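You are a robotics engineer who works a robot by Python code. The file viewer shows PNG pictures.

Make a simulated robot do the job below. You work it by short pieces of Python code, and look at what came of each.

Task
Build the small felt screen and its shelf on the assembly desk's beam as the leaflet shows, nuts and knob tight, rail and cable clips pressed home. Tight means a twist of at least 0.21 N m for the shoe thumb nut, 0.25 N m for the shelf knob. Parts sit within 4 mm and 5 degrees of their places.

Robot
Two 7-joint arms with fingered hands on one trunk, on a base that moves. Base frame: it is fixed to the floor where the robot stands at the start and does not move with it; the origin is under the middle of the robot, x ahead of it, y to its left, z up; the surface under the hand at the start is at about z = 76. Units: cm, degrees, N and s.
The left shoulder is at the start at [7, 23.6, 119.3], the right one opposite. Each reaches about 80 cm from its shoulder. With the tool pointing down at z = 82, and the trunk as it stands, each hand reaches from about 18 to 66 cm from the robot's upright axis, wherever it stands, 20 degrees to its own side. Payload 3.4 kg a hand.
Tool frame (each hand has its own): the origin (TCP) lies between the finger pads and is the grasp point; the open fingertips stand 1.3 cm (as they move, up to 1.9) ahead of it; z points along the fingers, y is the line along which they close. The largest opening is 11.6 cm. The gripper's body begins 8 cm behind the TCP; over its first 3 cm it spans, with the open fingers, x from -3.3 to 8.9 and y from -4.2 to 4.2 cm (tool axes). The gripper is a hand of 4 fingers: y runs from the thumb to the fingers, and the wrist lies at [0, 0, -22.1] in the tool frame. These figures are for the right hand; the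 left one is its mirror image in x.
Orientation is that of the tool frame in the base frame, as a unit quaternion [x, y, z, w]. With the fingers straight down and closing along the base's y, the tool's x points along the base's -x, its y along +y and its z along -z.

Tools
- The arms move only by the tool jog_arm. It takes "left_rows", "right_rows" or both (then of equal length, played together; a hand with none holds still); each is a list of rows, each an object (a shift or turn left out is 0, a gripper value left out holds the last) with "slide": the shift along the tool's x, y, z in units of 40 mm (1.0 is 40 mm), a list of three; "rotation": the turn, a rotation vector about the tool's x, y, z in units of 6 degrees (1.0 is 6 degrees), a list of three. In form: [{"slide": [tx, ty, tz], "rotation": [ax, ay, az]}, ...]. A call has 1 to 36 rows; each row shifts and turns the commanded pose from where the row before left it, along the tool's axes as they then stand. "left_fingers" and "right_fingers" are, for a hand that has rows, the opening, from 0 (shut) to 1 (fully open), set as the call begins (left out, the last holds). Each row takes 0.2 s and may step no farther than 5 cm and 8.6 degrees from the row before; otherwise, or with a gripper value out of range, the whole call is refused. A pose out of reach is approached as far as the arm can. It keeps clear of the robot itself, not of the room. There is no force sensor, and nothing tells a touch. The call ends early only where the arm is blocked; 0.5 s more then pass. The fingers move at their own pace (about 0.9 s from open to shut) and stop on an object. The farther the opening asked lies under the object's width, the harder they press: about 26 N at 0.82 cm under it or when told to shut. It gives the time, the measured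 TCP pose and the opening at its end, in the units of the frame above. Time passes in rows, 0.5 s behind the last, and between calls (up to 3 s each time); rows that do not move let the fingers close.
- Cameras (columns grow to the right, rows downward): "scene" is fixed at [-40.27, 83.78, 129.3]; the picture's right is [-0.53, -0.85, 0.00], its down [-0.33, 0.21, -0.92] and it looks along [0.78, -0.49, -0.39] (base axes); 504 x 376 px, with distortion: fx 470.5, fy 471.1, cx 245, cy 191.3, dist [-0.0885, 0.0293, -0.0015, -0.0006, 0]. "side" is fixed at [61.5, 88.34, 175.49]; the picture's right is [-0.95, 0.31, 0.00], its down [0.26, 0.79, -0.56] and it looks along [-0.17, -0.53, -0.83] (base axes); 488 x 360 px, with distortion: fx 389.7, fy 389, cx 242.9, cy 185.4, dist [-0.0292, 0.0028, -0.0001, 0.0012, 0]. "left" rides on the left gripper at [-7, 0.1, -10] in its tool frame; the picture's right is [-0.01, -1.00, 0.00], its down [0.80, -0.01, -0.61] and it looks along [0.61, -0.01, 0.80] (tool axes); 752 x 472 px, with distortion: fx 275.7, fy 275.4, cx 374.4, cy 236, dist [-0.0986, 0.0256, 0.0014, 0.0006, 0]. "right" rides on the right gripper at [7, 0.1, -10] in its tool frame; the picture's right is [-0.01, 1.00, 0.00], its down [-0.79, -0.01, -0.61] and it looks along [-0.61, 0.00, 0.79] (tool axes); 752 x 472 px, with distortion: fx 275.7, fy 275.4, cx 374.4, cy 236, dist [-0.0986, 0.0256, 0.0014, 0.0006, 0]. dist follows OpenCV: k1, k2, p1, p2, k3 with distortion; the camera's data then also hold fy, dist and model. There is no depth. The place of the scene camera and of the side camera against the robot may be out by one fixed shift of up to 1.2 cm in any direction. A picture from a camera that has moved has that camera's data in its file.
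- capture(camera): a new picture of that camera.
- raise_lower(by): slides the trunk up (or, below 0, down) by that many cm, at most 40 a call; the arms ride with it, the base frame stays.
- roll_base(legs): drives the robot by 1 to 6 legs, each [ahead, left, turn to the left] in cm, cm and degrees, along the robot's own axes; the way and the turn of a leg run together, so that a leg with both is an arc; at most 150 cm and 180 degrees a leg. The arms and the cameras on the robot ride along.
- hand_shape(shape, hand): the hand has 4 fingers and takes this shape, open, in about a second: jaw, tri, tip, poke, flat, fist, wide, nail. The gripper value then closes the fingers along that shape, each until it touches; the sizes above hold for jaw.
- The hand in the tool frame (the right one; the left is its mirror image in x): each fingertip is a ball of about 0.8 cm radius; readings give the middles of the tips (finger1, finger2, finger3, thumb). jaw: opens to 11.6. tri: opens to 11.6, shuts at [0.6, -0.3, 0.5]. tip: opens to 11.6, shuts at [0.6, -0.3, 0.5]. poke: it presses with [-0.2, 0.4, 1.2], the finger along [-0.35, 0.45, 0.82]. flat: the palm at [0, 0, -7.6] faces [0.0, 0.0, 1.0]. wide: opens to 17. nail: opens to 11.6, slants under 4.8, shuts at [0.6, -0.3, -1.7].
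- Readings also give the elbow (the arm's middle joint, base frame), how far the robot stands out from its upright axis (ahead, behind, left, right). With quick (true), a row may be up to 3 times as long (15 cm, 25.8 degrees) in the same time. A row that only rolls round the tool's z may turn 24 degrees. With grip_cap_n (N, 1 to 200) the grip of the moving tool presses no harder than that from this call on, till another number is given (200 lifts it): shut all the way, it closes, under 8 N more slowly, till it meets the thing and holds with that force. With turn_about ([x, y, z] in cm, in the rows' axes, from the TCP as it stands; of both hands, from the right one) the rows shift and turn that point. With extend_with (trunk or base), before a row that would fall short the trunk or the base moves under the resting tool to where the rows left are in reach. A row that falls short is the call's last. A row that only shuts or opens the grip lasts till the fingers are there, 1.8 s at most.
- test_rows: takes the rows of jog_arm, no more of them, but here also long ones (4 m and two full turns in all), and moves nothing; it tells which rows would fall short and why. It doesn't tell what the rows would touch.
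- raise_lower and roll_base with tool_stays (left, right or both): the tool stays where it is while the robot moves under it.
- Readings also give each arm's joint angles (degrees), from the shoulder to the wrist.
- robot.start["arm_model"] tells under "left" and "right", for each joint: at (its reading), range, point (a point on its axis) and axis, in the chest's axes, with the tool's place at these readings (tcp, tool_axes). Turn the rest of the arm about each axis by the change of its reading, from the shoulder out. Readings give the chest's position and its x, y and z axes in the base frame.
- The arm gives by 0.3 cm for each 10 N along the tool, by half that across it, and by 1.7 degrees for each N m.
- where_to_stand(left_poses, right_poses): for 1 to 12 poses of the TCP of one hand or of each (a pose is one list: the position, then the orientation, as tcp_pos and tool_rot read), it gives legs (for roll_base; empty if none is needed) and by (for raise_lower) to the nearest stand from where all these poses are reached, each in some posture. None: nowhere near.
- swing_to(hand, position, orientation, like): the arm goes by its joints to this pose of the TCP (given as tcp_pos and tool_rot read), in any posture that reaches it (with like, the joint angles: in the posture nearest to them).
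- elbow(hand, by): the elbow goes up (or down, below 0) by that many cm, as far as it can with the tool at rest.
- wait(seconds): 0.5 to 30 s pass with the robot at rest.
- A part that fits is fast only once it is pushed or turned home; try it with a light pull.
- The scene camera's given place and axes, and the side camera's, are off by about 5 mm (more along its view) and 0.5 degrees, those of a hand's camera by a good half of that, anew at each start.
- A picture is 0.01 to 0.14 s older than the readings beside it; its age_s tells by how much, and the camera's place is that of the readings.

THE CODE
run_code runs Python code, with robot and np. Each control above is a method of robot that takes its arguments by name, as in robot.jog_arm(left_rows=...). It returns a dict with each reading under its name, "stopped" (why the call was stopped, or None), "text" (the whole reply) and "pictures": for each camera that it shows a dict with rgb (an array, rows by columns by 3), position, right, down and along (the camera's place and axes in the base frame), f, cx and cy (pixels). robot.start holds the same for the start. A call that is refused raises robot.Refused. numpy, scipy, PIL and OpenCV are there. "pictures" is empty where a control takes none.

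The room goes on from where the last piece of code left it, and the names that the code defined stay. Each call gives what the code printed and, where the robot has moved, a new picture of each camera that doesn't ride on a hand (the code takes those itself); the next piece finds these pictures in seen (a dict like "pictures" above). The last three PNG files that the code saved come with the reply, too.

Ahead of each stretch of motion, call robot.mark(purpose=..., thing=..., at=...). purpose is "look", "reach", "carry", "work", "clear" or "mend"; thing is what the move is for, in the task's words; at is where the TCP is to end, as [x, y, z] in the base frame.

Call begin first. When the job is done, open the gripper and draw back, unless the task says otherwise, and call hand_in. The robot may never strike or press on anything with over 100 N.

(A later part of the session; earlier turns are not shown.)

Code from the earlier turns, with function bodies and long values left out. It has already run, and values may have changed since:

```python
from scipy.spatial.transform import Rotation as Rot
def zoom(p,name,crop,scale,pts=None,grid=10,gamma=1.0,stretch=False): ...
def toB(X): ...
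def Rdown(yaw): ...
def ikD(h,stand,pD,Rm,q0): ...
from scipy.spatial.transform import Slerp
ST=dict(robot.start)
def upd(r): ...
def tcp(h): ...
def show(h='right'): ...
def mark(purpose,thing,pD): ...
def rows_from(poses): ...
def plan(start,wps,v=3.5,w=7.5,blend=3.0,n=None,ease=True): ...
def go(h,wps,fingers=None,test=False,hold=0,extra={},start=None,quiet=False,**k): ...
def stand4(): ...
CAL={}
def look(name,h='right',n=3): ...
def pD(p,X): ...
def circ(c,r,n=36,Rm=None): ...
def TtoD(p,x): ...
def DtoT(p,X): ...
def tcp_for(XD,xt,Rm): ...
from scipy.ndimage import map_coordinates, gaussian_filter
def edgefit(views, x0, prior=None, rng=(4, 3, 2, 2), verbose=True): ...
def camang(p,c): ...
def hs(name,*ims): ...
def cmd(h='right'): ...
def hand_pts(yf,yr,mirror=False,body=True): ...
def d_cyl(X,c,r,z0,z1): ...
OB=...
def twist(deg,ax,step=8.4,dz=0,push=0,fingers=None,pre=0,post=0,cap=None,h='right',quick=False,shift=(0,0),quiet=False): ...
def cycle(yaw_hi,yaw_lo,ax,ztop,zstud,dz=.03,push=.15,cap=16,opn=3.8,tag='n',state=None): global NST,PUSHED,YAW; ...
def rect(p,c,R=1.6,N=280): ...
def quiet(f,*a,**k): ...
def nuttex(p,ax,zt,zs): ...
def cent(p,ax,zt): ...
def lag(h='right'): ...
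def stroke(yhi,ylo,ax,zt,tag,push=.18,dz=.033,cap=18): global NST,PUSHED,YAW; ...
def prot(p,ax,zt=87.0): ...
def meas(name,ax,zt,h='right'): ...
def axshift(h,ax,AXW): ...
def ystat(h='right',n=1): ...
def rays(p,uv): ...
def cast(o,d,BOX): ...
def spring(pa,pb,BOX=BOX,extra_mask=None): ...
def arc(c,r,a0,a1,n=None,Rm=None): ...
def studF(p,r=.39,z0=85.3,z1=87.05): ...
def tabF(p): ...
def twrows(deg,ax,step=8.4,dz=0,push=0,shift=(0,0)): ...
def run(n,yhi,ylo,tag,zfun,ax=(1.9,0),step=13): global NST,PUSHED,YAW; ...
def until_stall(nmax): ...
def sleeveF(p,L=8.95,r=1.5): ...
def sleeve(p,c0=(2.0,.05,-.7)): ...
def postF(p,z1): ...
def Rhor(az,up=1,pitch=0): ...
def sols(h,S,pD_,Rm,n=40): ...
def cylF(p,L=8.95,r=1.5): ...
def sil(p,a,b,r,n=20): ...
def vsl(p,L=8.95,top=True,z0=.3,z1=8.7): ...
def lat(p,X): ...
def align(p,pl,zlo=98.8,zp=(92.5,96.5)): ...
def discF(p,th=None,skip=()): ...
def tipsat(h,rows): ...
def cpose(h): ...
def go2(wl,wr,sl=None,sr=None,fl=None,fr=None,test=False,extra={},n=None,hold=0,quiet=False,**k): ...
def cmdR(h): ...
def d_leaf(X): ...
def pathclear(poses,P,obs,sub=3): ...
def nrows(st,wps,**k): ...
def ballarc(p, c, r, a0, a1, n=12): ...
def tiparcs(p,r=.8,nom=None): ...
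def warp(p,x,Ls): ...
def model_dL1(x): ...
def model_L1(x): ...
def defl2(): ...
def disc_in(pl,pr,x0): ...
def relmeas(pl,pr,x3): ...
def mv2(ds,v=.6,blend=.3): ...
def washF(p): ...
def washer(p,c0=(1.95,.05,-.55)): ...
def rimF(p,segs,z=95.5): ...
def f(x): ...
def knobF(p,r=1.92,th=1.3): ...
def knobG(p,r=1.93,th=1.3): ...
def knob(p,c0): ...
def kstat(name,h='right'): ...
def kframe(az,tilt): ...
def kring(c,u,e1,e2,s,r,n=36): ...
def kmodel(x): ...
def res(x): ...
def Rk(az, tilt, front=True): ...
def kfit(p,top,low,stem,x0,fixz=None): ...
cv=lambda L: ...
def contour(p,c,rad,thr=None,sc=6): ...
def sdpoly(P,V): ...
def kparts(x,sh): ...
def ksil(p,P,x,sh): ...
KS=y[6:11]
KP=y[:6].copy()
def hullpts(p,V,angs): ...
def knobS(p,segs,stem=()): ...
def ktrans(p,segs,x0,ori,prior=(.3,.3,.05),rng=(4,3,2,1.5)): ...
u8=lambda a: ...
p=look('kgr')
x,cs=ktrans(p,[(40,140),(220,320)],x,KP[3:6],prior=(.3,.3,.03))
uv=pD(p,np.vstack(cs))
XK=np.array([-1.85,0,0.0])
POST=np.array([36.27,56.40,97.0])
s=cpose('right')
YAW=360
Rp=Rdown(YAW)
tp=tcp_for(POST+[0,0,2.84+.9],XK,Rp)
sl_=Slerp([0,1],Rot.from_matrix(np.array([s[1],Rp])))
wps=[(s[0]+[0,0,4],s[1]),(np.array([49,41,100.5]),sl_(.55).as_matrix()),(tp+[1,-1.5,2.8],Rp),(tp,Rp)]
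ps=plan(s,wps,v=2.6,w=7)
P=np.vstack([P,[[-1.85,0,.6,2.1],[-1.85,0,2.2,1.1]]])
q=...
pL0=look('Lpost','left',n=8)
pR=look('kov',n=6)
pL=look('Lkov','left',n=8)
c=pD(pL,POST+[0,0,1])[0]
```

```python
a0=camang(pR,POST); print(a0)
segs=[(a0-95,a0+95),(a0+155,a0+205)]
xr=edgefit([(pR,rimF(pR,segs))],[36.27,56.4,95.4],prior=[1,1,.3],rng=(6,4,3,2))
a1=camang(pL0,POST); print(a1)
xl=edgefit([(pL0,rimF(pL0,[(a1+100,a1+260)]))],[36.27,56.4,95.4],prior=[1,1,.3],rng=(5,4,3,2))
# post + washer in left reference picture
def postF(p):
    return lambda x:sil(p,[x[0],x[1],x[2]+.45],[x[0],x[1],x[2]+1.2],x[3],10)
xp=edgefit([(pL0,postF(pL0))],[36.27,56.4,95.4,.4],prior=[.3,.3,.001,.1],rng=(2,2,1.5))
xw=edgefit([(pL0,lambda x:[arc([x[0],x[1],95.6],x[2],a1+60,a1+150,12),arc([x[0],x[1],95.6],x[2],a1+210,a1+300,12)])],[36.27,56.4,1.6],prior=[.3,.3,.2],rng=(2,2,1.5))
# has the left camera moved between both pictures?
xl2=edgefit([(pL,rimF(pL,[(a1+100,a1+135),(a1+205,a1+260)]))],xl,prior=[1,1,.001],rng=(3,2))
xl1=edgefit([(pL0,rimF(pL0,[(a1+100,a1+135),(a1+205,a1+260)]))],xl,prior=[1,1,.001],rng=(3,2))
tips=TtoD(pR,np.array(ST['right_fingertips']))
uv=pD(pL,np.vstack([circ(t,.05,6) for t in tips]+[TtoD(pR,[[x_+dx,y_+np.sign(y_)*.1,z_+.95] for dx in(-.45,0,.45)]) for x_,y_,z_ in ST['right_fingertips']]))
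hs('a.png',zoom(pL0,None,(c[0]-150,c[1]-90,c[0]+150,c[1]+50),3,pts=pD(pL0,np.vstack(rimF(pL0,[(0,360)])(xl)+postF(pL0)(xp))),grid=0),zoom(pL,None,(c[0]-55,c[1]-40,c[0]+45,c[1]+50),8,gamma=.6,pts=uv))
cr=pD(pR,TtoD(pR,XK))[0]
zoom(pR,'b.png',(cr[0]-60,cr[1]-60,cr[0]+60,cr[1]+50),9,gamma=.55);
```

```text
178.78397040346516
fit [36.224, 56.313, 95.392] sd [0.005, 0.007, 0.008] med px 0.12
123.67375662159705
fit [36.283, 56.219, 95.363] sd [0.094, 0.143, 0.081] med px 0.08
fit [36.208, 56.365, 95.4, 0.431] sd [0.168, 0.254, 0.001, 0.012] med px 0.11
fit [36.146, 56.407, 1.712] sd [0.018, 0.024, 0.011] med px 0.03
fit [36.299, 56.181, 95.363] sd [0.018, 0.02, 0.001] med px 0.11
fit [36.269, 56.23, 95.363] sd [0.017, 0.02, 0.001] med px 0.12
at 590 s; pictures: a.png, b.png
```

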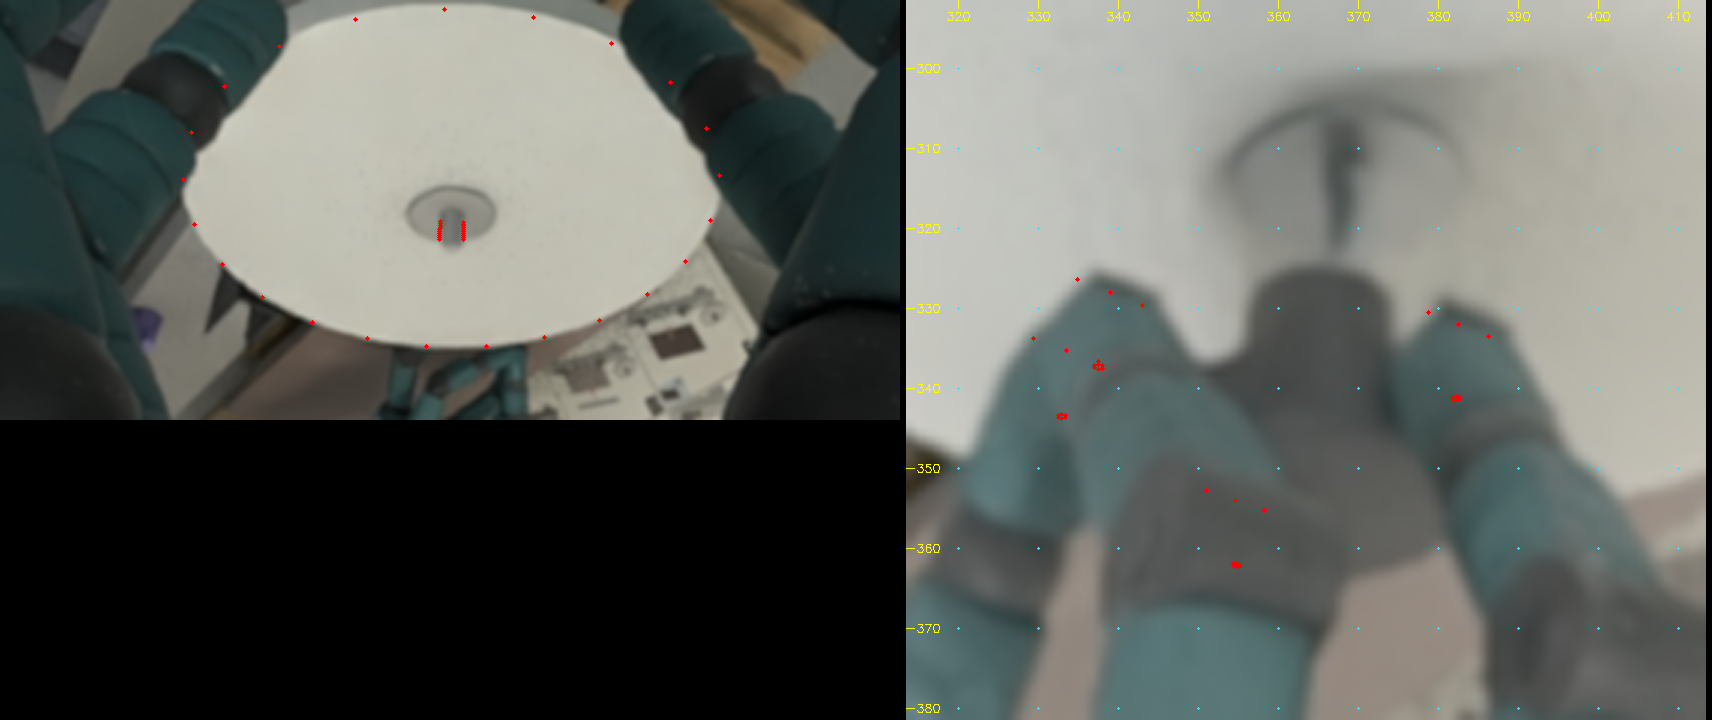

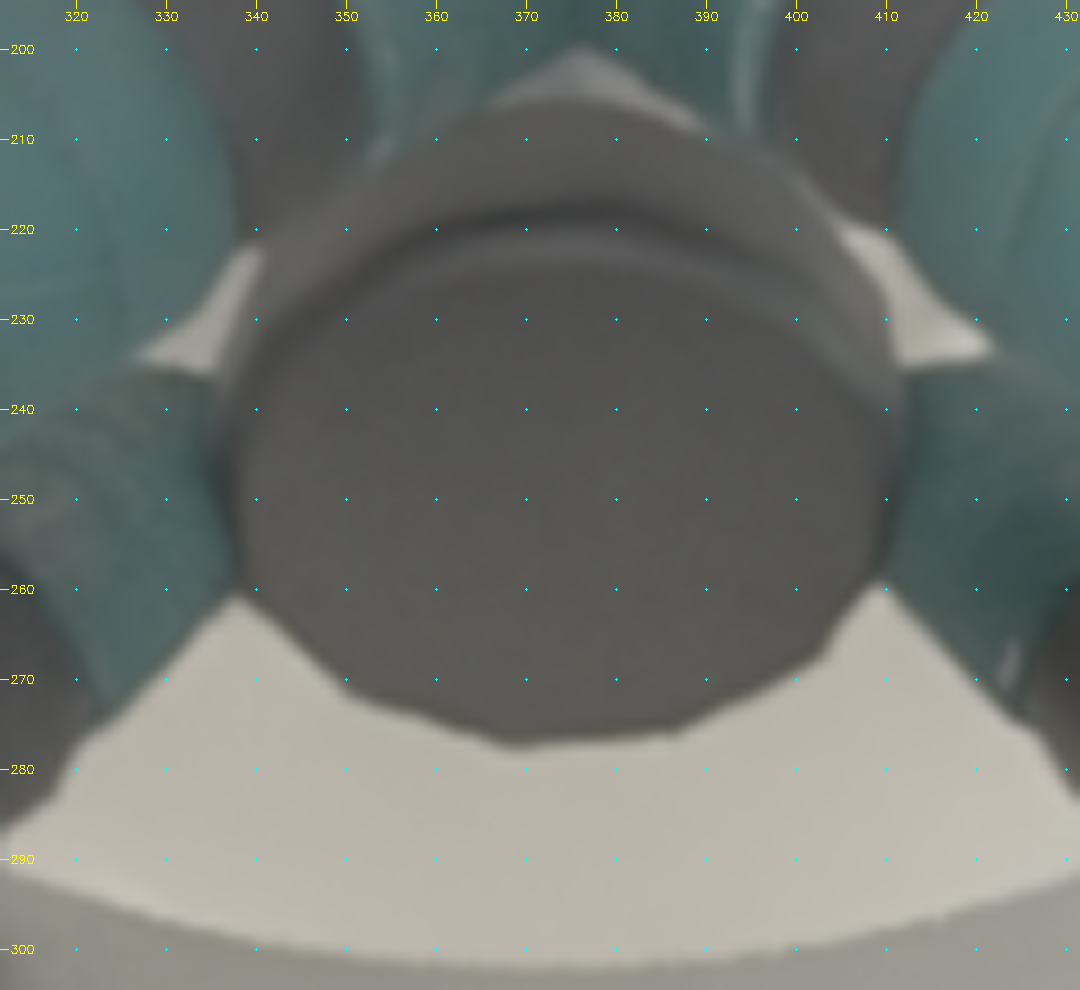

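```python
def kpose(x):
    # x: top centre(3), tilt vector (deg toward +a, +l of the stem end), spin
    u=np.array([np.tan(np.radians(x[3])),np.tan(np.radians(x[4])),-1.]); u/=np.linalg.norm(u); e1=np.array([1.,0,0]); e1-=u*(e1@u); e1/=np.linalg.norm(e1); return np.array(x[:3]),u,e1,np.cross(u,e1)
def kp2(x,sh=KS):
    c,u,e1,e2=kpose(x); a=np.radians(x[5]+30*np.arange(12)); D=np.outer(np.cos(a),e1)+np.outer(np.sin(a),e2); R,th,L,rs,ch=sh
    return np.vstack([c+(R-ch)*D,c+u*ch+R*D,c+u*th+R*D]),np.vstack([kring(c,u,e1,e2,th,rs,48),kring(c,u,e1,e2,L,rs,48)])
def kF(p,hsegs,ssegs,sh=KS):
    def f(x):
        H,S_=kp2(x,sh); return [hullpts(p,H,np.linspace(a,b,max(4,int((b-a)/4)))) for a,b in hsegs]+[hullpts(p,S_,np.linspace(a,b,max(4,int((b-a)/6)))) for a,b in ssegs]
    return f
x0=np.r_[TtoD(pR,[-1.55,0,0])[0],0,0,10]
fR=kF(pR,[(35,145),(255,290)],[]); fL=kF(pL,[],[(170,370)])
uvR=pD(pR,np.vstack(fR(x0))); uvL=pD(pL,np.vstack(fL(x0)+kF(pL,[(0,355)],[])(x0)))
hs('a.png',zoom(pR,None,(cr[0]-60,cr[1]-60,cr[0]+60,cr[1]+50),7,gamma=.55,pts=uvR),zoom(pL,None,(c[0]-45,c[1]-30,c[0]+35,c[1]+45),10,gamma=.6,pts=uvL))
```

```text
at 590 s; pictures: a.png
```

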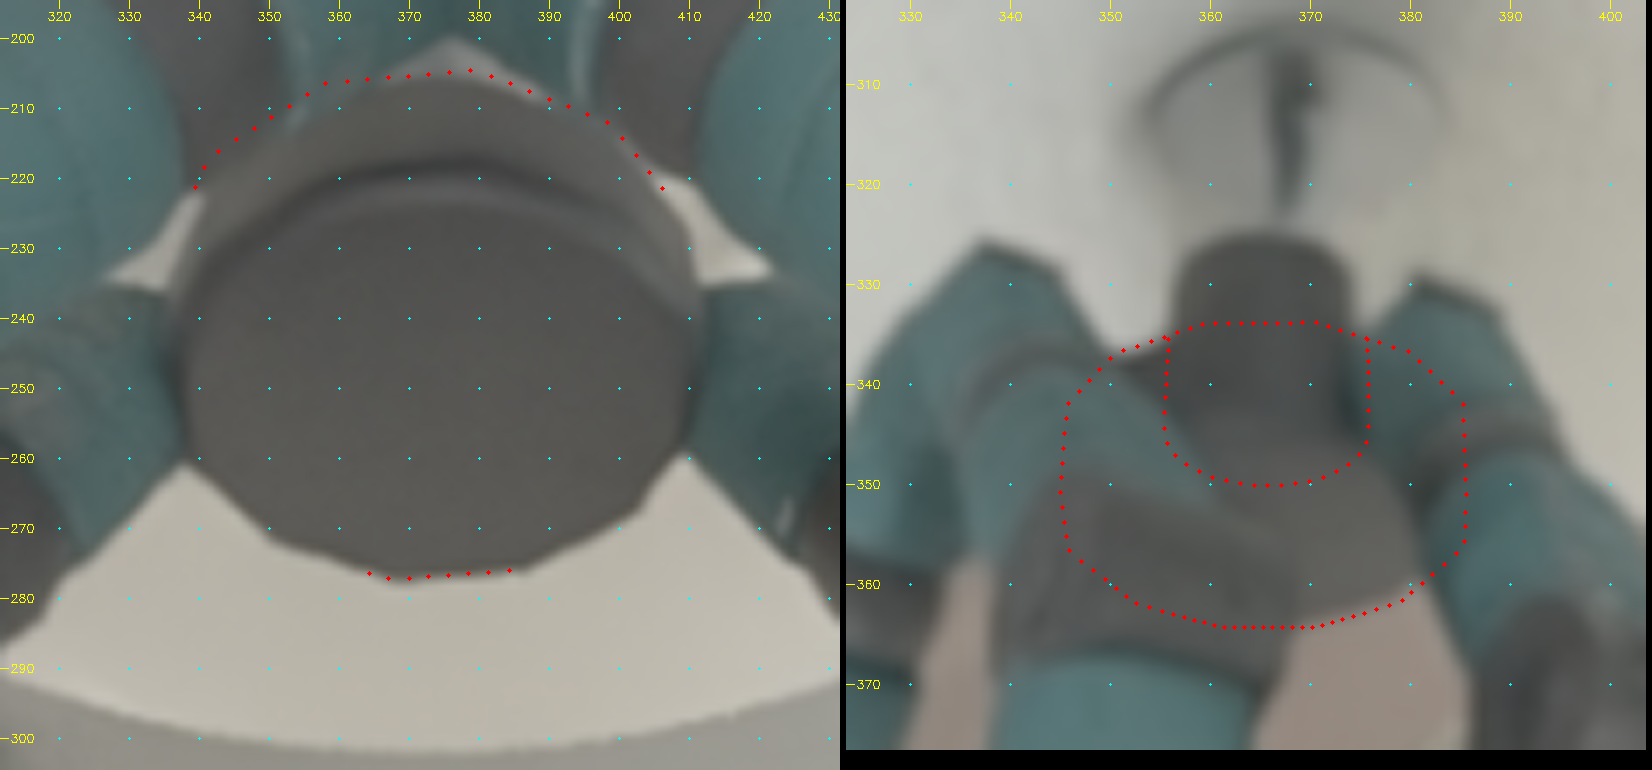

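```python
def kfit(pR,pL,x0,hR=[(208,335),(76,100),(22,36),(148,160)],hL=[(137,146),(285,318)],sL=[(15,165)],prior=(.3,.3,.3,6,6,10,.1,.1,.1,.03)):
    def sh(x): return [x[9],x[8],x[7],x[6],.17]
    fR=lambda x:kF(pR,hR,[],sh(x))(x); fL=lambda x:kF(pL,hL,sL,sh(x))(x)
    x=edgefit([(pR,fR),(pL,fL)],x0,prior=list(prior),rng=(3,2,2,1.5))
    c_,u,_,_=kpose(x); print('top',c_,'stem end',c_+u*x[7],'tool top',DtoT(pR,c_),'tool end',DtoT(pR,c_+u*x[7]))
    return x,fR(x),fL(x)
xk,cR,cL=kfit(pR,pL,np.r_[x0,.95,2.84,1.14,2.04])
hs('a.png',zoom(pR,None,(cr[0]-60,cr[1]-60,cr[0]+60,cr[1]+50),7,gamma=.55,pts=pD(pR,np.vstack(cR))),zoom(pL,None,(c[0]-45,c[1]-30,c[0]+35,c[1]+45),10,gamma=.6,pts=pD(pL,np.vstack(cL))))
```

```text
fit [35.735, 56.312, 100.809, -2.367, 4.518, 7.117, 0.952, 2.907, 1.088, 2.057] sd [0.036, 0.018, 0.024, 0.811, 0.774, 0.992, 0.013, 0.024, 0.06, 0.012] med px 0.14
top [ 35.74  56.31 100.81] stem end [35.62 56.54 97.91] tool top [-1.5  -0.1  -0.11] tool end [-1.38  0.14  2.79]
at 590 s; pictures: a.png
```

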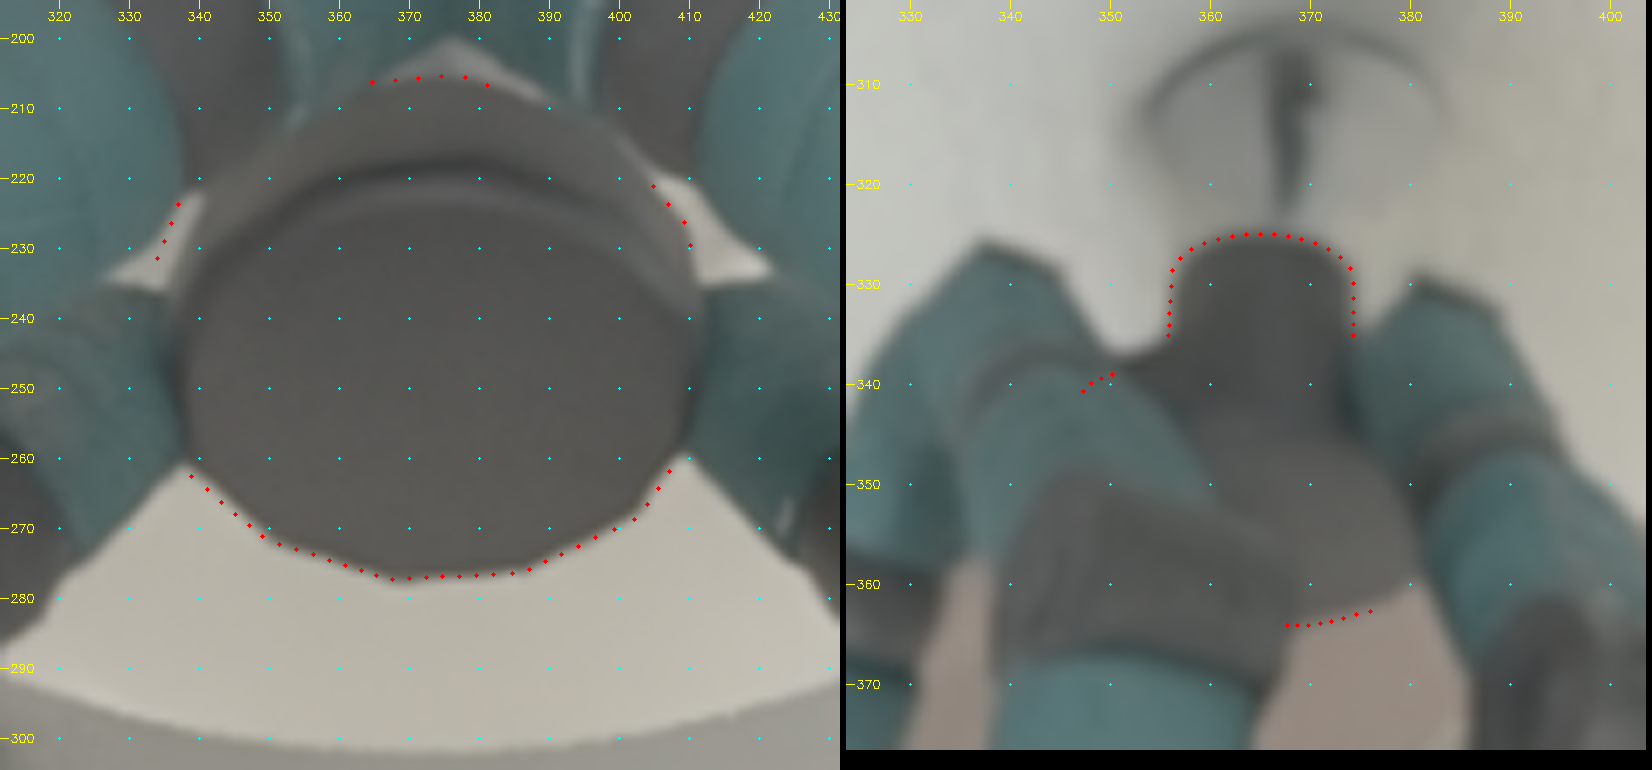

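```python
def kedge(p):
    g=gaussian_filter(p['rgb'].astype(float).mean(2),.5); o=[]
    for u in(350,362,374,386,398):
        v=np.arange(258,290,.05); y=map_coordinates(g,[v,np.full_like(v,u)],order=3); o.append(v[np.abs(np.gradient(y)).argmax()])
    return np.round(o,2)
pR2=look('kov2',n=6); print(kedge(CAL['kin']),kedge(CAL['kgr']),kedge(pR),kedge(pR2))
```

```text
[274.5  278.6  279.75 278.85 272.5 ] [275.6  280.7  282.35 278.95 273.45] [272.   276.   277.3  276.35 270.6 ] [271.9  276.   277.3  276.35 270.55]
at 595 s; pictures: none, as the robot has not moved
```

```python
ax=(-1.45,0.03)
mark('carry','shelf knob',tcp_for([36.27,56.40,97.45+2.85],[ax[0],ax[1],0],Rdown(248)))
twist(112,ax,step=8.4,dz=.42,shift=(-.53,-.12)); YAW=248
pR3=look('kov3',n=6); pL3=look('Lkov3','left',n=8)
a0=camang(pR3,POST)
xr3=edgefit([(pR3,rimF(pR3,[(a0-95,a0+95),(a0+160,a0+200)]))],[36.27,56.4,95.4],prior=[1,1,.3],rng=(6,4,3,2))
print(kedge(pR3),ST['right_fingertips'])
hs('a.png',zoom(pL,None,(c[0]-45,c[1]-40,c[0]+35,c[1]+35),10,gamma=.6),zoom(pL3,None,(c[0]-45,c[1]-40,c[0]+35,c[1]+35),10,gamma=.6))
```

```text
right t 599.8 pD [ 36.88  57.78 100.39] rpy [   0.16    0.02 -112.01] w 0.97 q [85.8, -8.4, -80.5, 74.1, -97.1, 98.4, -46.3] elbow [ 45.4   28.28 118.45] chest z 119.83
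fit [36.193, 56.364, 95.4] sd [0.007, 0.005, 0.008] med px 0.11
[271.45 275.85 277.2  276.1  270.5 ] [[1.96, 0.62, 0.41], [-1.87, 2.4, 0.43], [-1.84, -2.43, 0.42], [1.88, -0.37, 0.28]]
at 608 s; pictures: scene, side, a.png
```

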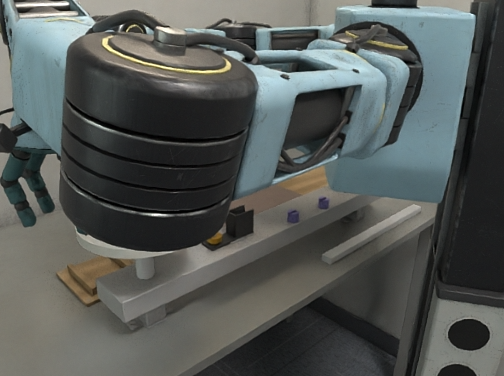

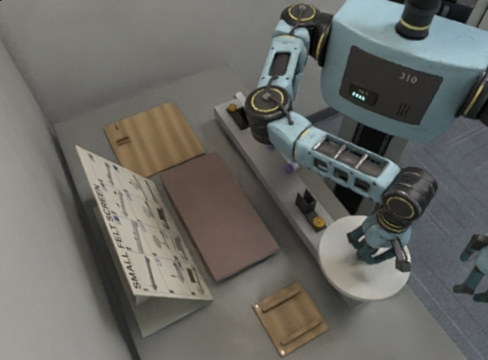

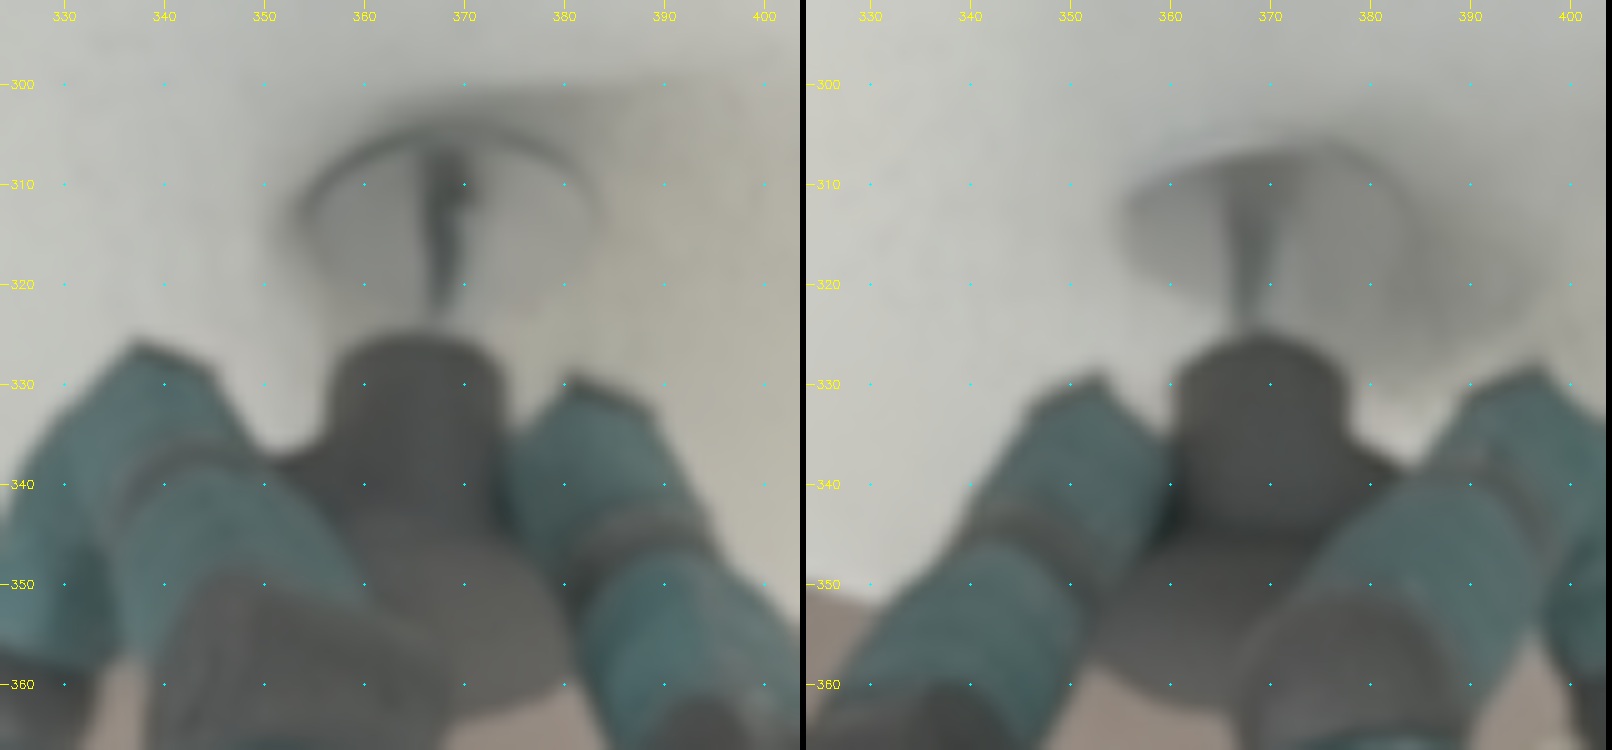

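```python
def uedges(p,vs,u0,u1,pol):
    g=gaussian_filter(p['rgb'].astype(float).mean(2),.5); o=[]
    for v in vs:
        u=np.arange(u0,u1,.05); y=map_coordinates(g,[np.full_like(u,v),u],order=3); o.append(u[(pol*np.gradient(y)).argmax()])
    return np.array(o)
def rimside(p):
    return uedges(p,[306,309,312,315],275,290,1).mean(),uedges(p,[306,309,312,315],450,465,-1).mean()
def farrim(p):
    g=gaussian_filter(p['rgb'].astype(float).mean(2),.5); o=[]
    for u in(300,310,420,430):
        v=np.arange(328,356,.05); y=map_coordinates(g,[v,np.full_like(v,u)],order=3); o.append(v[(-np.gradient(y)).argmax()])
    return np.round(o,2)
for q in(pL0,pL,pL3): print(np.round(rimside(q),2),farrim(q))
e0=(uedges(pL0,[315,317,319,321],362,369,-1),uedges(pL0,[315,317,319,321],369,376,1)); print('post',e0,(e0[0]+e0[1])/2)
e1=(uedges(pL,[330,331,332,333],352,361,-1),uedges(pL,[330,331,332,333],369,377,1)); print(e1,(e1[0]+e1[1])/2)
e3=(uedges(pL3,[330,331,332,333],358,365,-1),uedges(pL3,[330,331,332,333],373,382,1)); print(e3,(e3[0]+e3[1])/2)
for q in(pL0,pL,pL3): print(pD(q,[[36.208,56.365,96.2],[36.208,56.365,97.0],[36.208,56.365,98.0]]))
print('post in tool',DtoT(pR,xr),DtoT(pR3,xr3))
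```

```text
[280.7  457.46] [336.25 342.8  347.5  342.5 ]
[280.4  457.34] [336.85 343.4  348.05 342.75]
[280.4  457.31] [336.85 343.35 348.05 342.65]
post (array([365.2 , 365.3 , 365.3 , 365.35]), array([373.35, 373.1 , 372.7 , 372.75])) [369.28 369.2  369.   369.05]
(array([356.1 , 355.85, 355.75, 355.65]), array([374.35, 374.4 , 374.4 , 374.35])) [365.23 365.13 365.08 365.  ]
(array([360.1 , 360.05, 360.05, 360.1 ]), array([378.05, 378.2 , 378.2 , 378.2 ])) [369.08 369.13 369.13 369.15]
[[369.06 318.2 ]
 [368.98 324.37]
 [368.88 332.42]]
[[369.1  318.59]
 [369.03 324.76]
 [368.94 332.83]]
[[369.08 318.64]
 [369.   324.82]
 [368.91 332.88]]
post in tool [-1.99 -0.08  5.31] [-1.47 -0.13  4.94]
at 608 s; pictures: none, as the robot has not moved
```

```python
SK=np.array([-1.495,-0.04])
def kstat(tag):
    q=look(tag,n=6); ql=look('L'+tag,'left',n=6); a0=camang(q,POST)
    x=quiet(edgefit,[(q,rimF(q,[(a0-95,a0+95),(a0+160,a0+200)]))],[36.22,56.35,95.4],prior=[1,1,.3],rng=(6,4,3,2),verbose=False)
    pt=DtoT(q,x); print('post in tool',np.round(pt,3),'off',np.round(pt[:2]-SK,3),'kedge',kedge(q),'tcp-cmd',tcp('right')[0]-cmd('right'),ST['right_fingertips'])
    return q,ql
mark('carry','shelf knob',tcp('right')[0]-[0,0,1.45])
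upd(robot.jog_arm(right_rows=[{'slide':[.025/4,-.09/4,.15/4]},{'slide':[0,0,.25/4]}]))
q,ql=kstat('k4')
e=(uedges(ql,[327,328,329,330],358,365,-1),uedges(ql,[327,328,329,330],373,382,1)); print(e,(e[0]+e[1])/2)
hs('a.png',zoom(ql,None,(c[0]-45,c[1]-40,c[0]+35,c[1]+35),10,gamma=.6))
```

```text
post in tool [-1.43  0.01  4.62] off [0.07 0.05] kedge [271.4  275.7  277.15 276.1  270.5 ] tcp-cmd [-0.02 -0.12  0.16] [[1.96, 0.62, 0.41], [-1.87, 2.4, 0.43], [-1.84, -2.43, 0.42], [1.88, -0.37, 0.28]]
(array([359.25, 359.1 , 359.1 , 359.15]), array([376.7, 376.8, 376.9, 376.8])) [367.98 367.95 368.   367.98]
at 616 s; pictures: scene, side, a.png
```

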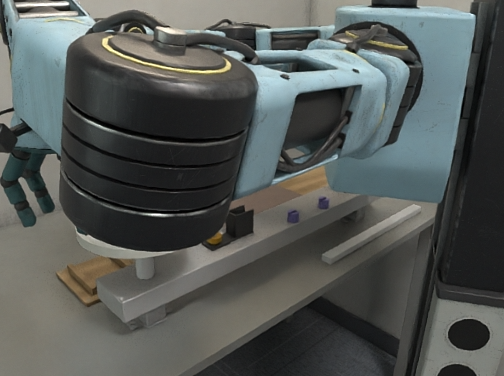

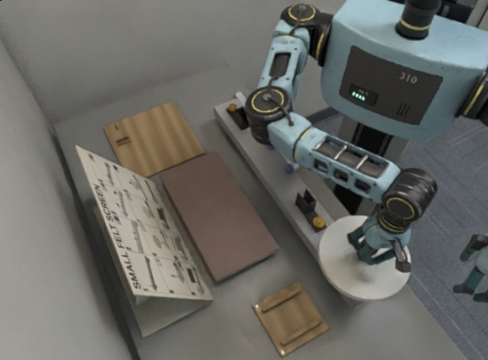

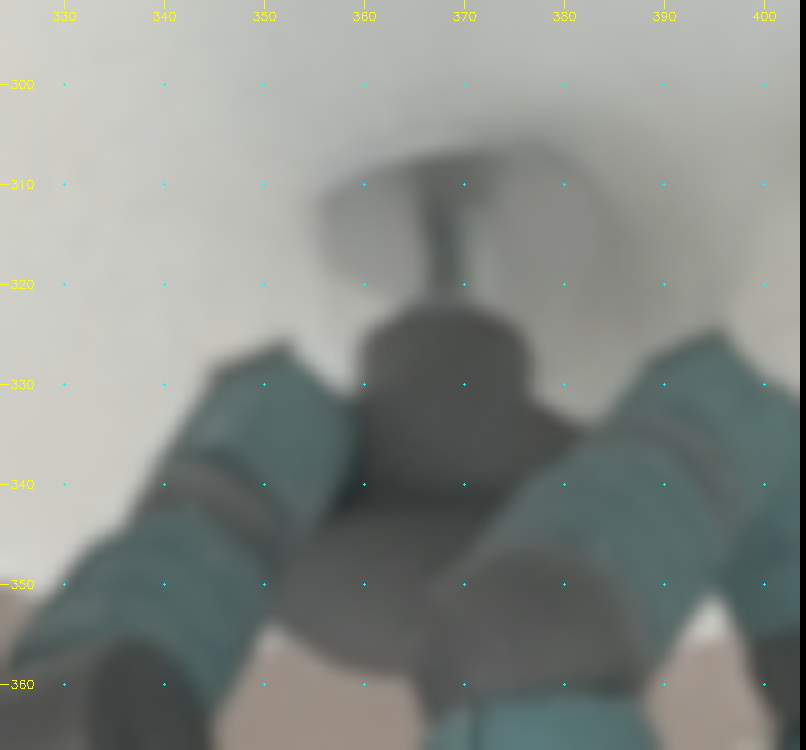

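```python
upd(robot.jog_arm(right_rows=[{'slide':[.06/4,.04/4,.1/4]},{'slide':[0,0,.15/4]},{'slide':[0,0,.2/4]},{'slide':[0,0,.25/4]}]))
q,ql=kstat('k5')
e=(uedges(ql,[322,323,324,325],357,365,-1),uedges(ql,[322,323,324,325],373,382,1)); print(e,(e[0]+e[1])/2)
hs('a.png',zoom(ql,None,(c[0]-45,c[1]-40,c[0]+35,c[1]+35),10,gamma=.6))
```

```text
post in tool [-1.61 -0.06  3.9 ] off [-0.11 -0.02] kedge [271.55 275.85 277.2  276.15 270.5 ] tcp-cmd [0.17 0.07 0.12] [[1.96, 0.62, 0.41], [-1.87, 2.4, 0.43], [-1.84, -2.43, 0.42], [1.88, -0.37, 0.28]]
(array([361.1 , 361.2 , 361.25, 361.25]), array([378.5 , 378.9 , 379.25, 379.75])) [369.8  370.05 370.25 370.5 ]
at 627 s; pictures: scene, side, a.png
```

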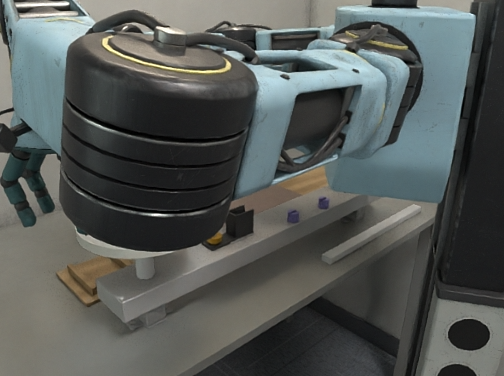

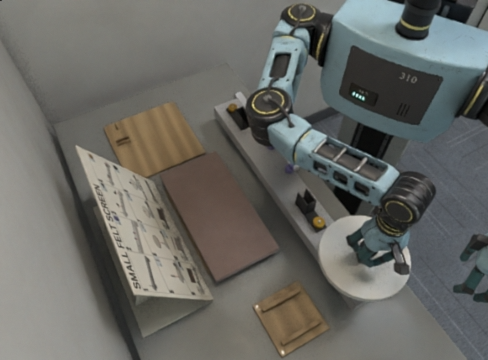

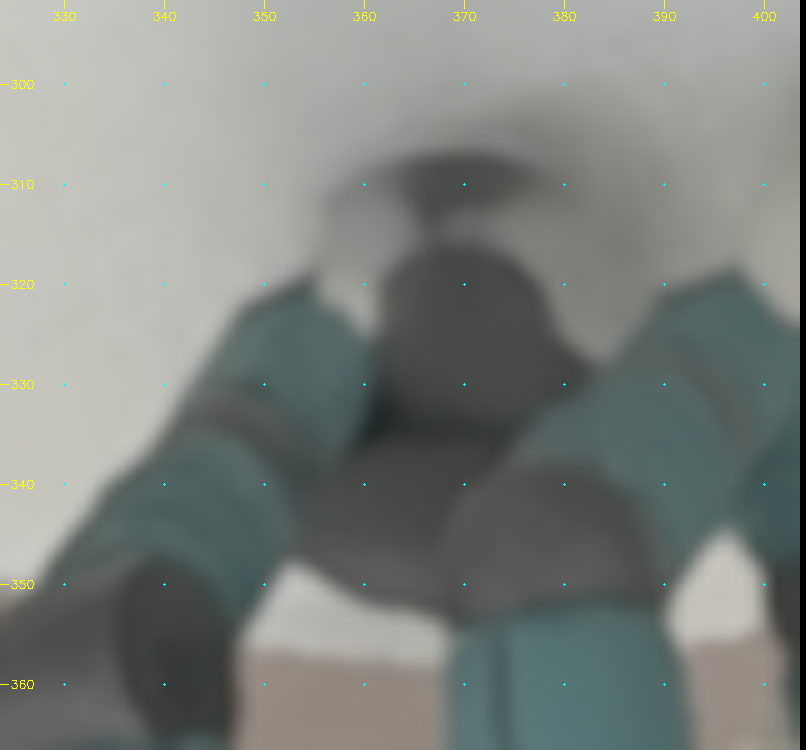

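```python
mark('work','shelf knob',tcp('right')[0]-[0,0,.5])
upd(robot.jog_arm(right_rows=[{'slide':[-.06/4,-.01/4,.2/4]},{'slide':[0,0,.15/4]},{'slide':[0,0,.1/4]}]))
q,ql=kstat('k6')
hs('a.png',zoom(ql,None,(c[0]-45,c[1]-45,c[0]+35,c[1]+30),10,gamma=.6))
```

```text
post in tool [-1.54 -0.02  3.51] off [-0.04  0.02] kedge [271.8  275.85 277.2  276.05 270.35] tcp-cmd [0.06 0.14 0.12] [[1.96, 0.62, 0.41], [-1.87, 2.4, 0.43], [-1.84, -2.43, 0.42], [1.88, -0.37, 0.28]]
at 636 s; pictures: scene, side, a.png
```

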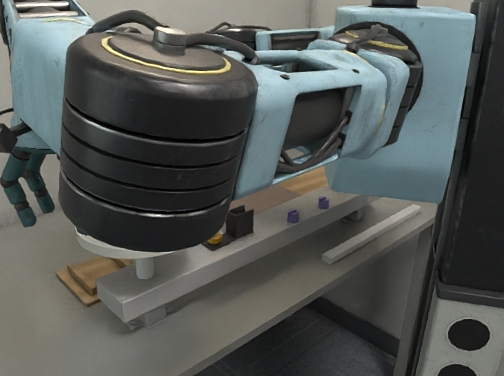

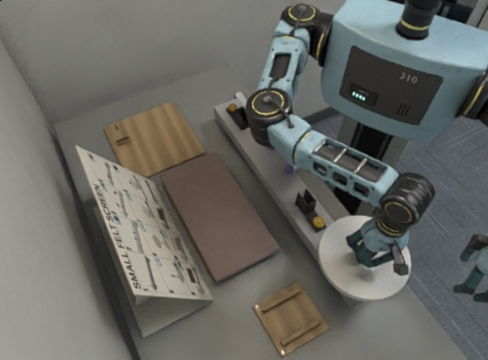

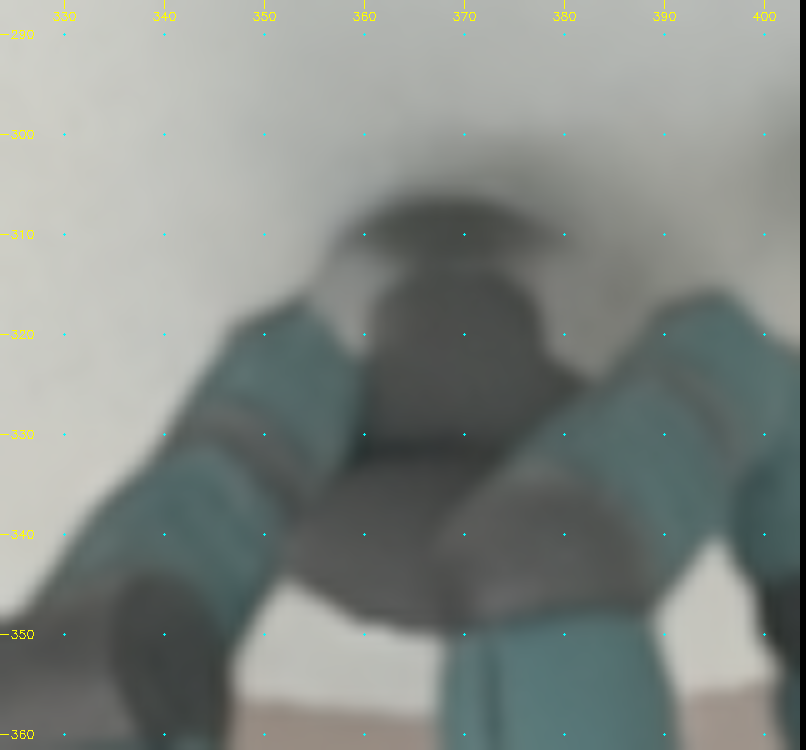

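```python
print(ST['right_joint angles'])
mark('work','shelf knob',tcp_for([36.27,56.40,98.85],[SK[0],SK[1],0],Rdown(38)))
twist(210,SK,step=8.4,dz=.07,push=.2); YAW=38
q,ql=kstat('k7'); print('lag',lag())
hs('a.png',zoom(ql,None,(c[0]-45,c[1]-45,c[0]+35,c[1]+30),10,gamma=.6),zoom(q,None,(cr[0]-60,cr[1]-60,cr[0]+60,cr[1]+50),7,gamma=.55))
```

```text
[84.6, -8.4, -81.7, 74.0, -97.9, 97.0, -46.4]
right t 642.0 pD [35.24 55.44 98.86] rpy [ 0.06 -0.15 38.42] w 1.01 q [80.4, -5.3, -78.9, 83.5, -101.4, 100.5, 168.3] elbow [ 45.91  27.15 116.12] chest z 119.87
post in tool [-1.43  0.06  3.4 ] off [0.06 0.1 ] kedge [272.45 276.7  277.9  276.65 270.7 ] tcp-cmd [0.11 0.02 0.25] [[1.96, 0.62, 0.41], [-1.87, 2.4, 0.43], [-1.84, -2.43, 0.42], [1.88, -0.37, 0.28]]
lag 0.416082620804076
at 649 s; pictures: scene, side, a.png
```

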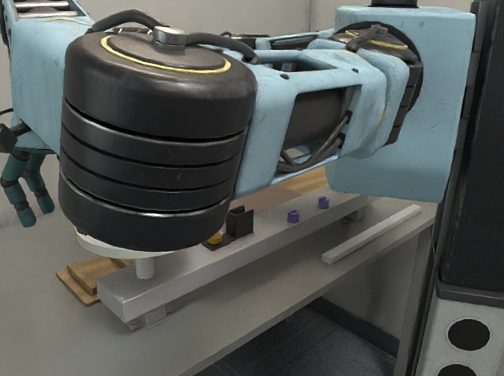

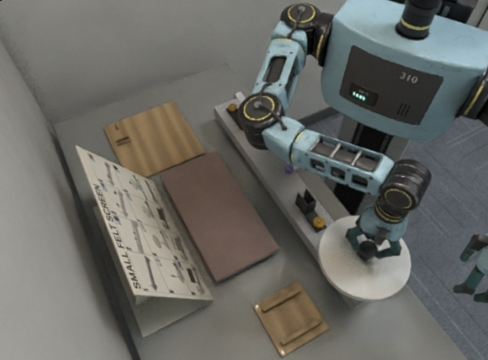

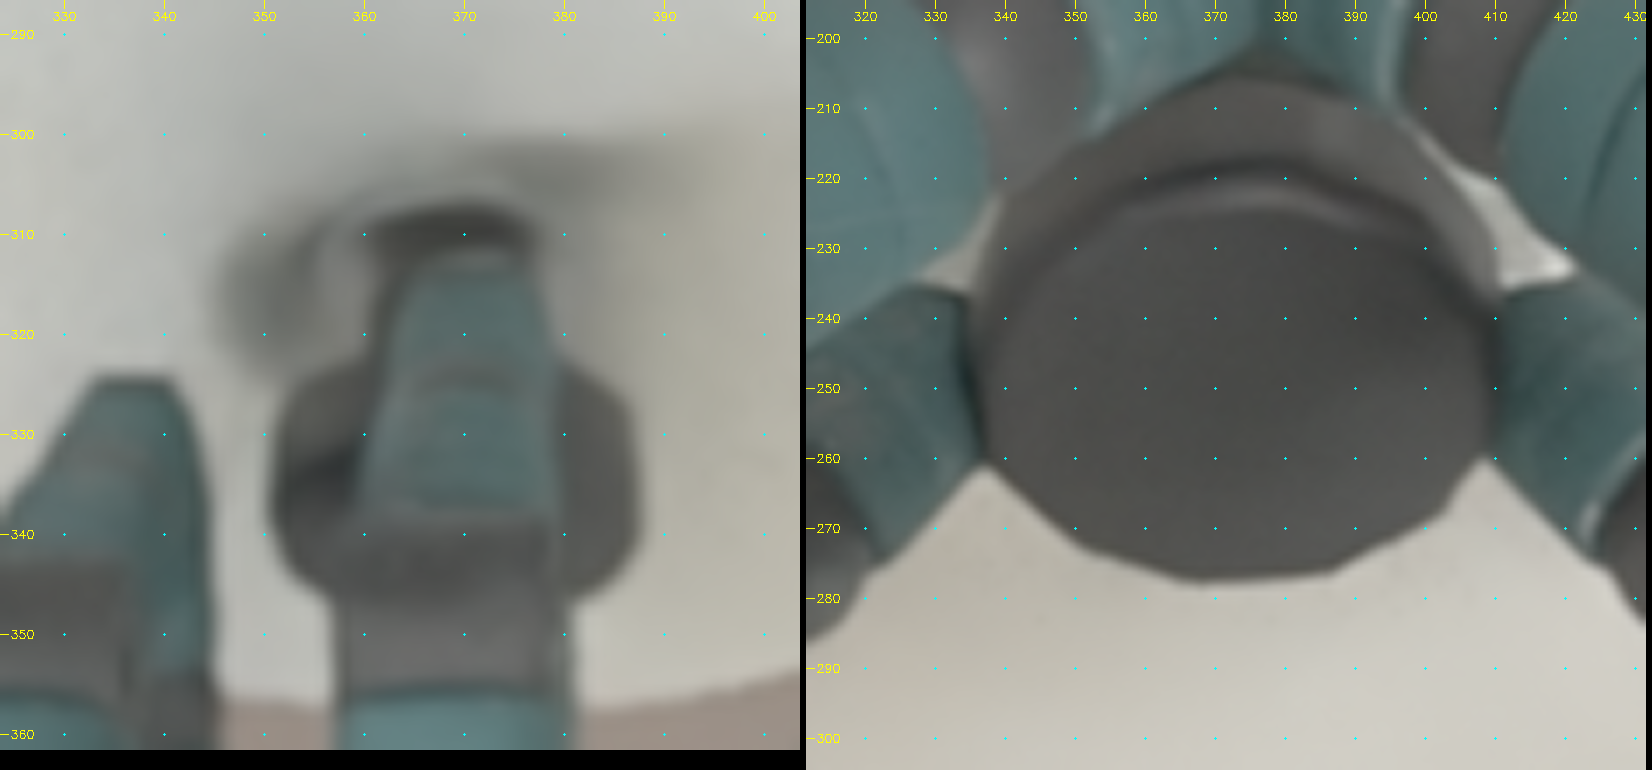

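```python
def rollrows(deg,step=24):
    n=int(np.ceil(abs(deg)/step+1.0)); w=np.ones(n); w[0]=w[-1]=.5; w/=w.sum()
    return [{'rotation':[0,0,float(deg*f/6)]} for f in w]
AXC=np.array([36.17,56.33]); s=cpose('right'); k0=(toB(np.r_[AXC,s[0][2]]-s[0])@s[1]); print(k0,s[0])
ps=[s]
for i,f in enumerate([.15,.4,.7,1.0]):
    Rm=Rdown(38+[3,10,18,26][i]); ps.append((tcp_for(np.r_[AXC,s[0][2]+.1*f],k0*(1-f),Rm),Rm))
rows=[{}]*3+rows_from(ps)+rollrows(-(325-26)); print(len(rows))
mark('work','shelf knob',ps[-1][0])
upd(robot.jog_arm(right_rows=rows,right_fingers=5/11.6,grip_cap_n=200)); YAW=363; show()
def kn(tag,ori=None):
    q=look(tag,n=6); a0=camang(q,POST)
    x=edgefit([(q,rimF(q,[(a0-95,a0+95),(a0+160,a0+200)]))],[36.22,56.35,95.4],prior=[1,1,.3],rng=(6,4,3,2),verbose=False)
    best=None
    for sp in(0,7.5,15,22.5):
        f=lambda y:kF(q,[(0,356)],[])(np.r_[y[:3],0,0,y[3]])
        y=edgefit([(q,f)],np.r_[x[:2],x[2]+3.4,sp],prior=[.1,.1,.4,20],rng=(5,3,2,1.5),verbose=False)
        uv=pD(q,np.vstack(f(y))); G=gaussian_filter(q['rgb'].astype(float).mean(2),.6); gy,gx=np.gradient(G); sc=map_coordinates(np.hypot(gx,gy),[uv[:,1],uv[:,0]],order=1).mean()
        if best is None or sc>best[0]: best=(sc,y,uv)
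    y=best[1]; print('post in tool',np.round(DtoT(q,x),2),'knob in tool',np.round(DtoT(q,y[:3]),2),'knob-post',np.round(y[:3]-x,3),'spin',round(y[3]%30,1))
    return q,best[2]
q,uv=kn('k8'); cc=uv.mean(0)
hs('a.png',zoom(q,None,(cc[0]-130,cc[1]-100,cc[0]+130,cc[1]+100),4,gamma=.7,pts=uv))
```

```text
[-1.38  0.08 -0.  ] [35.13 55.41 98.61]
21
right t 658.5 pD [36.14 56.3  98.74] rpy [ 0.11 -0.01  3.16] w 4.92 q [89.4, -5.4, -86.3, 79.7, -91.5, 93.4, -158.1] elbow [ 46.32  27.47 119.4 ] chest z 119.26
post in tool [-0.15  0.14  3.35] knob in tool [-0.4   0.15  0.04] knob-post [0.24 0.01 3.31] spin 0.7
at 658 s; pictures: scene, side, a.png
```

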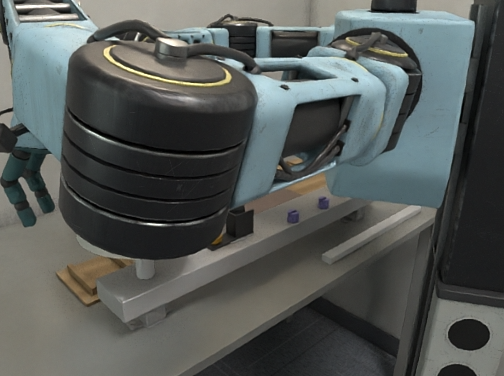

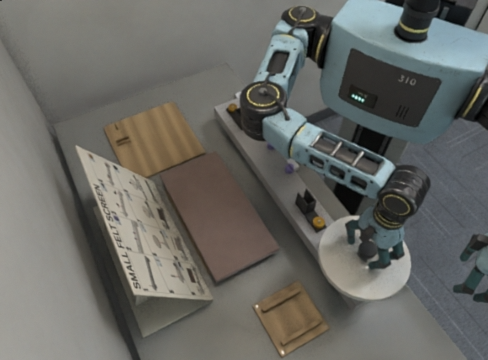

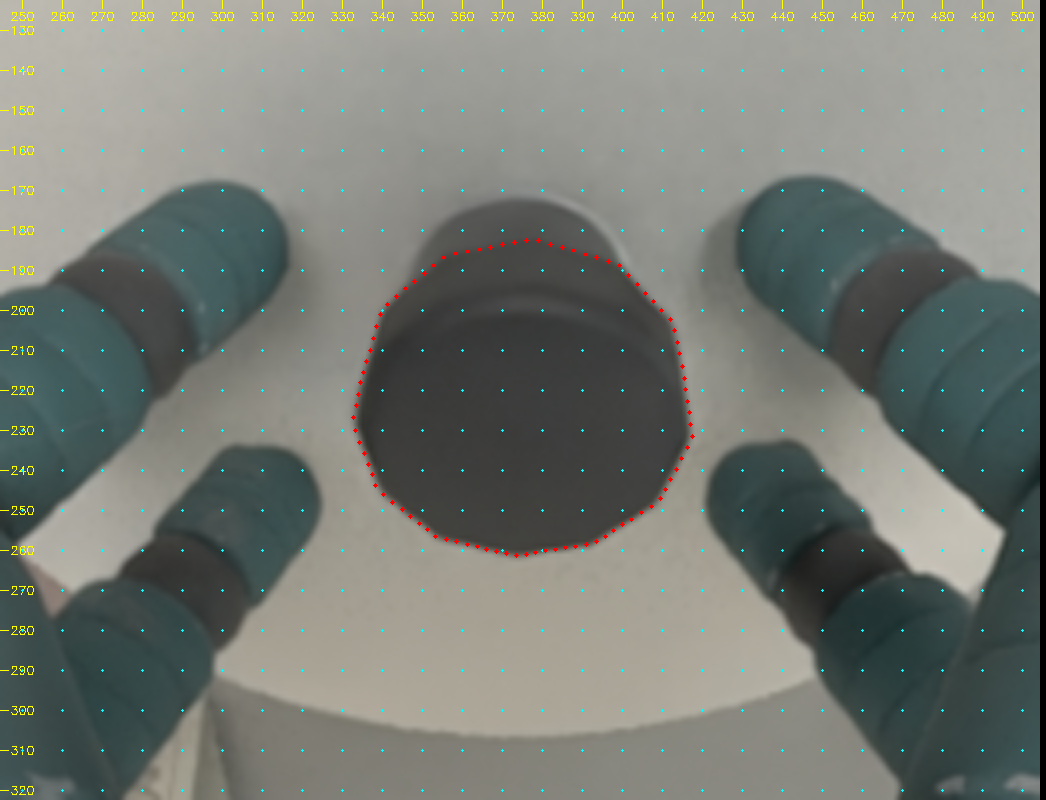

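```python
def kn(tag,q=None):
    q=q or look(tag,n=6); a0=camang(q,POST)
    x=edgefit([(q,rimF(q,[(a0-95,a0+95),(a0+160,a0+200)]))],[36.22,56.35,95.4],prior=[1,1,.3],rng=(6,4,3,2),verbose=False)
    best=None
    for sp in(0,7.5,15,22.5):
        f=lambda y:kF(q,[(-50,45),(135,310)],[],[y[4],1.14,2.84,.95,.17])(np.r_[y[:3],0,0,y[3]])
        y=edgefit([(q,f)],np.r_[x[:2],x[2]+3.4,sp,2.0],prior=[.002,.002,.4,20,.03],rng=(5,3,2,1.5),verbose=False)
        uv=pD(q,np.vstack(f(y))); G=gaussian_filter(q['rgb'].astype(float).mean(2),.6); gy,gx=np.gradient(G); sc=map_coordinates(np.hypot(gx,gy),[uv[:,1],uv[:,0]],order=1).mean()
        if best is None or sc>best[0]: best=(sc,y,uv)
    y=best[1]; print('post in tool',np.round(DtoT(q,x),2),'knob in tool',np.round(DtoT(q,y[:3]),2),'knob-post',np.round(y[:3]-x,3),'spin',round(y[3]%30,1),'R',round(y[4],3))
    return q,best[2]
kn(None,CAL['k8'])
rows=[{'slide':[-.08/4,.08/4,.06/4]}]+[{}]*4+rollrows(322,20)
upd(robot.jog_arm(right_rows=rows,right_fingers=1.3/11.6)); YAW=41; show(); ystat()
q=look('k9g'); 
hs('a.png',zoom(q,None,(cc[0]-130,cc[1]-100,cc[0]+130,cc[1]+100),4,gamma=.7))
```

```text
post in tool [-0.15  0.14  3.35] knob in tool [-0.16  0.14 -0.32] knob-post [-0.    0.    3.67] spin 1.1 R 1.958
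right t 663.7 pD [36.19 56.38 98.64] rpy [-0.2  -0.16 40.87] w 1.67 q [85.3, -5.9, -82.7, 79.5, -96.4, 96.8, 163.7] elbow [ 46.03  27.24 117.8 ] chest z 119.48
  lag -0.13 defl(tool) [ 0.03 -0.01 -0.08] w 1.67 [[1.89, 1.54, 0.33], [-1.87, 1.8, 0.52], [-1.83, -1.84, 0.48], [1.87, -1.39, 0.31]]
at 664 s; pictures: scene, side, a.png
```

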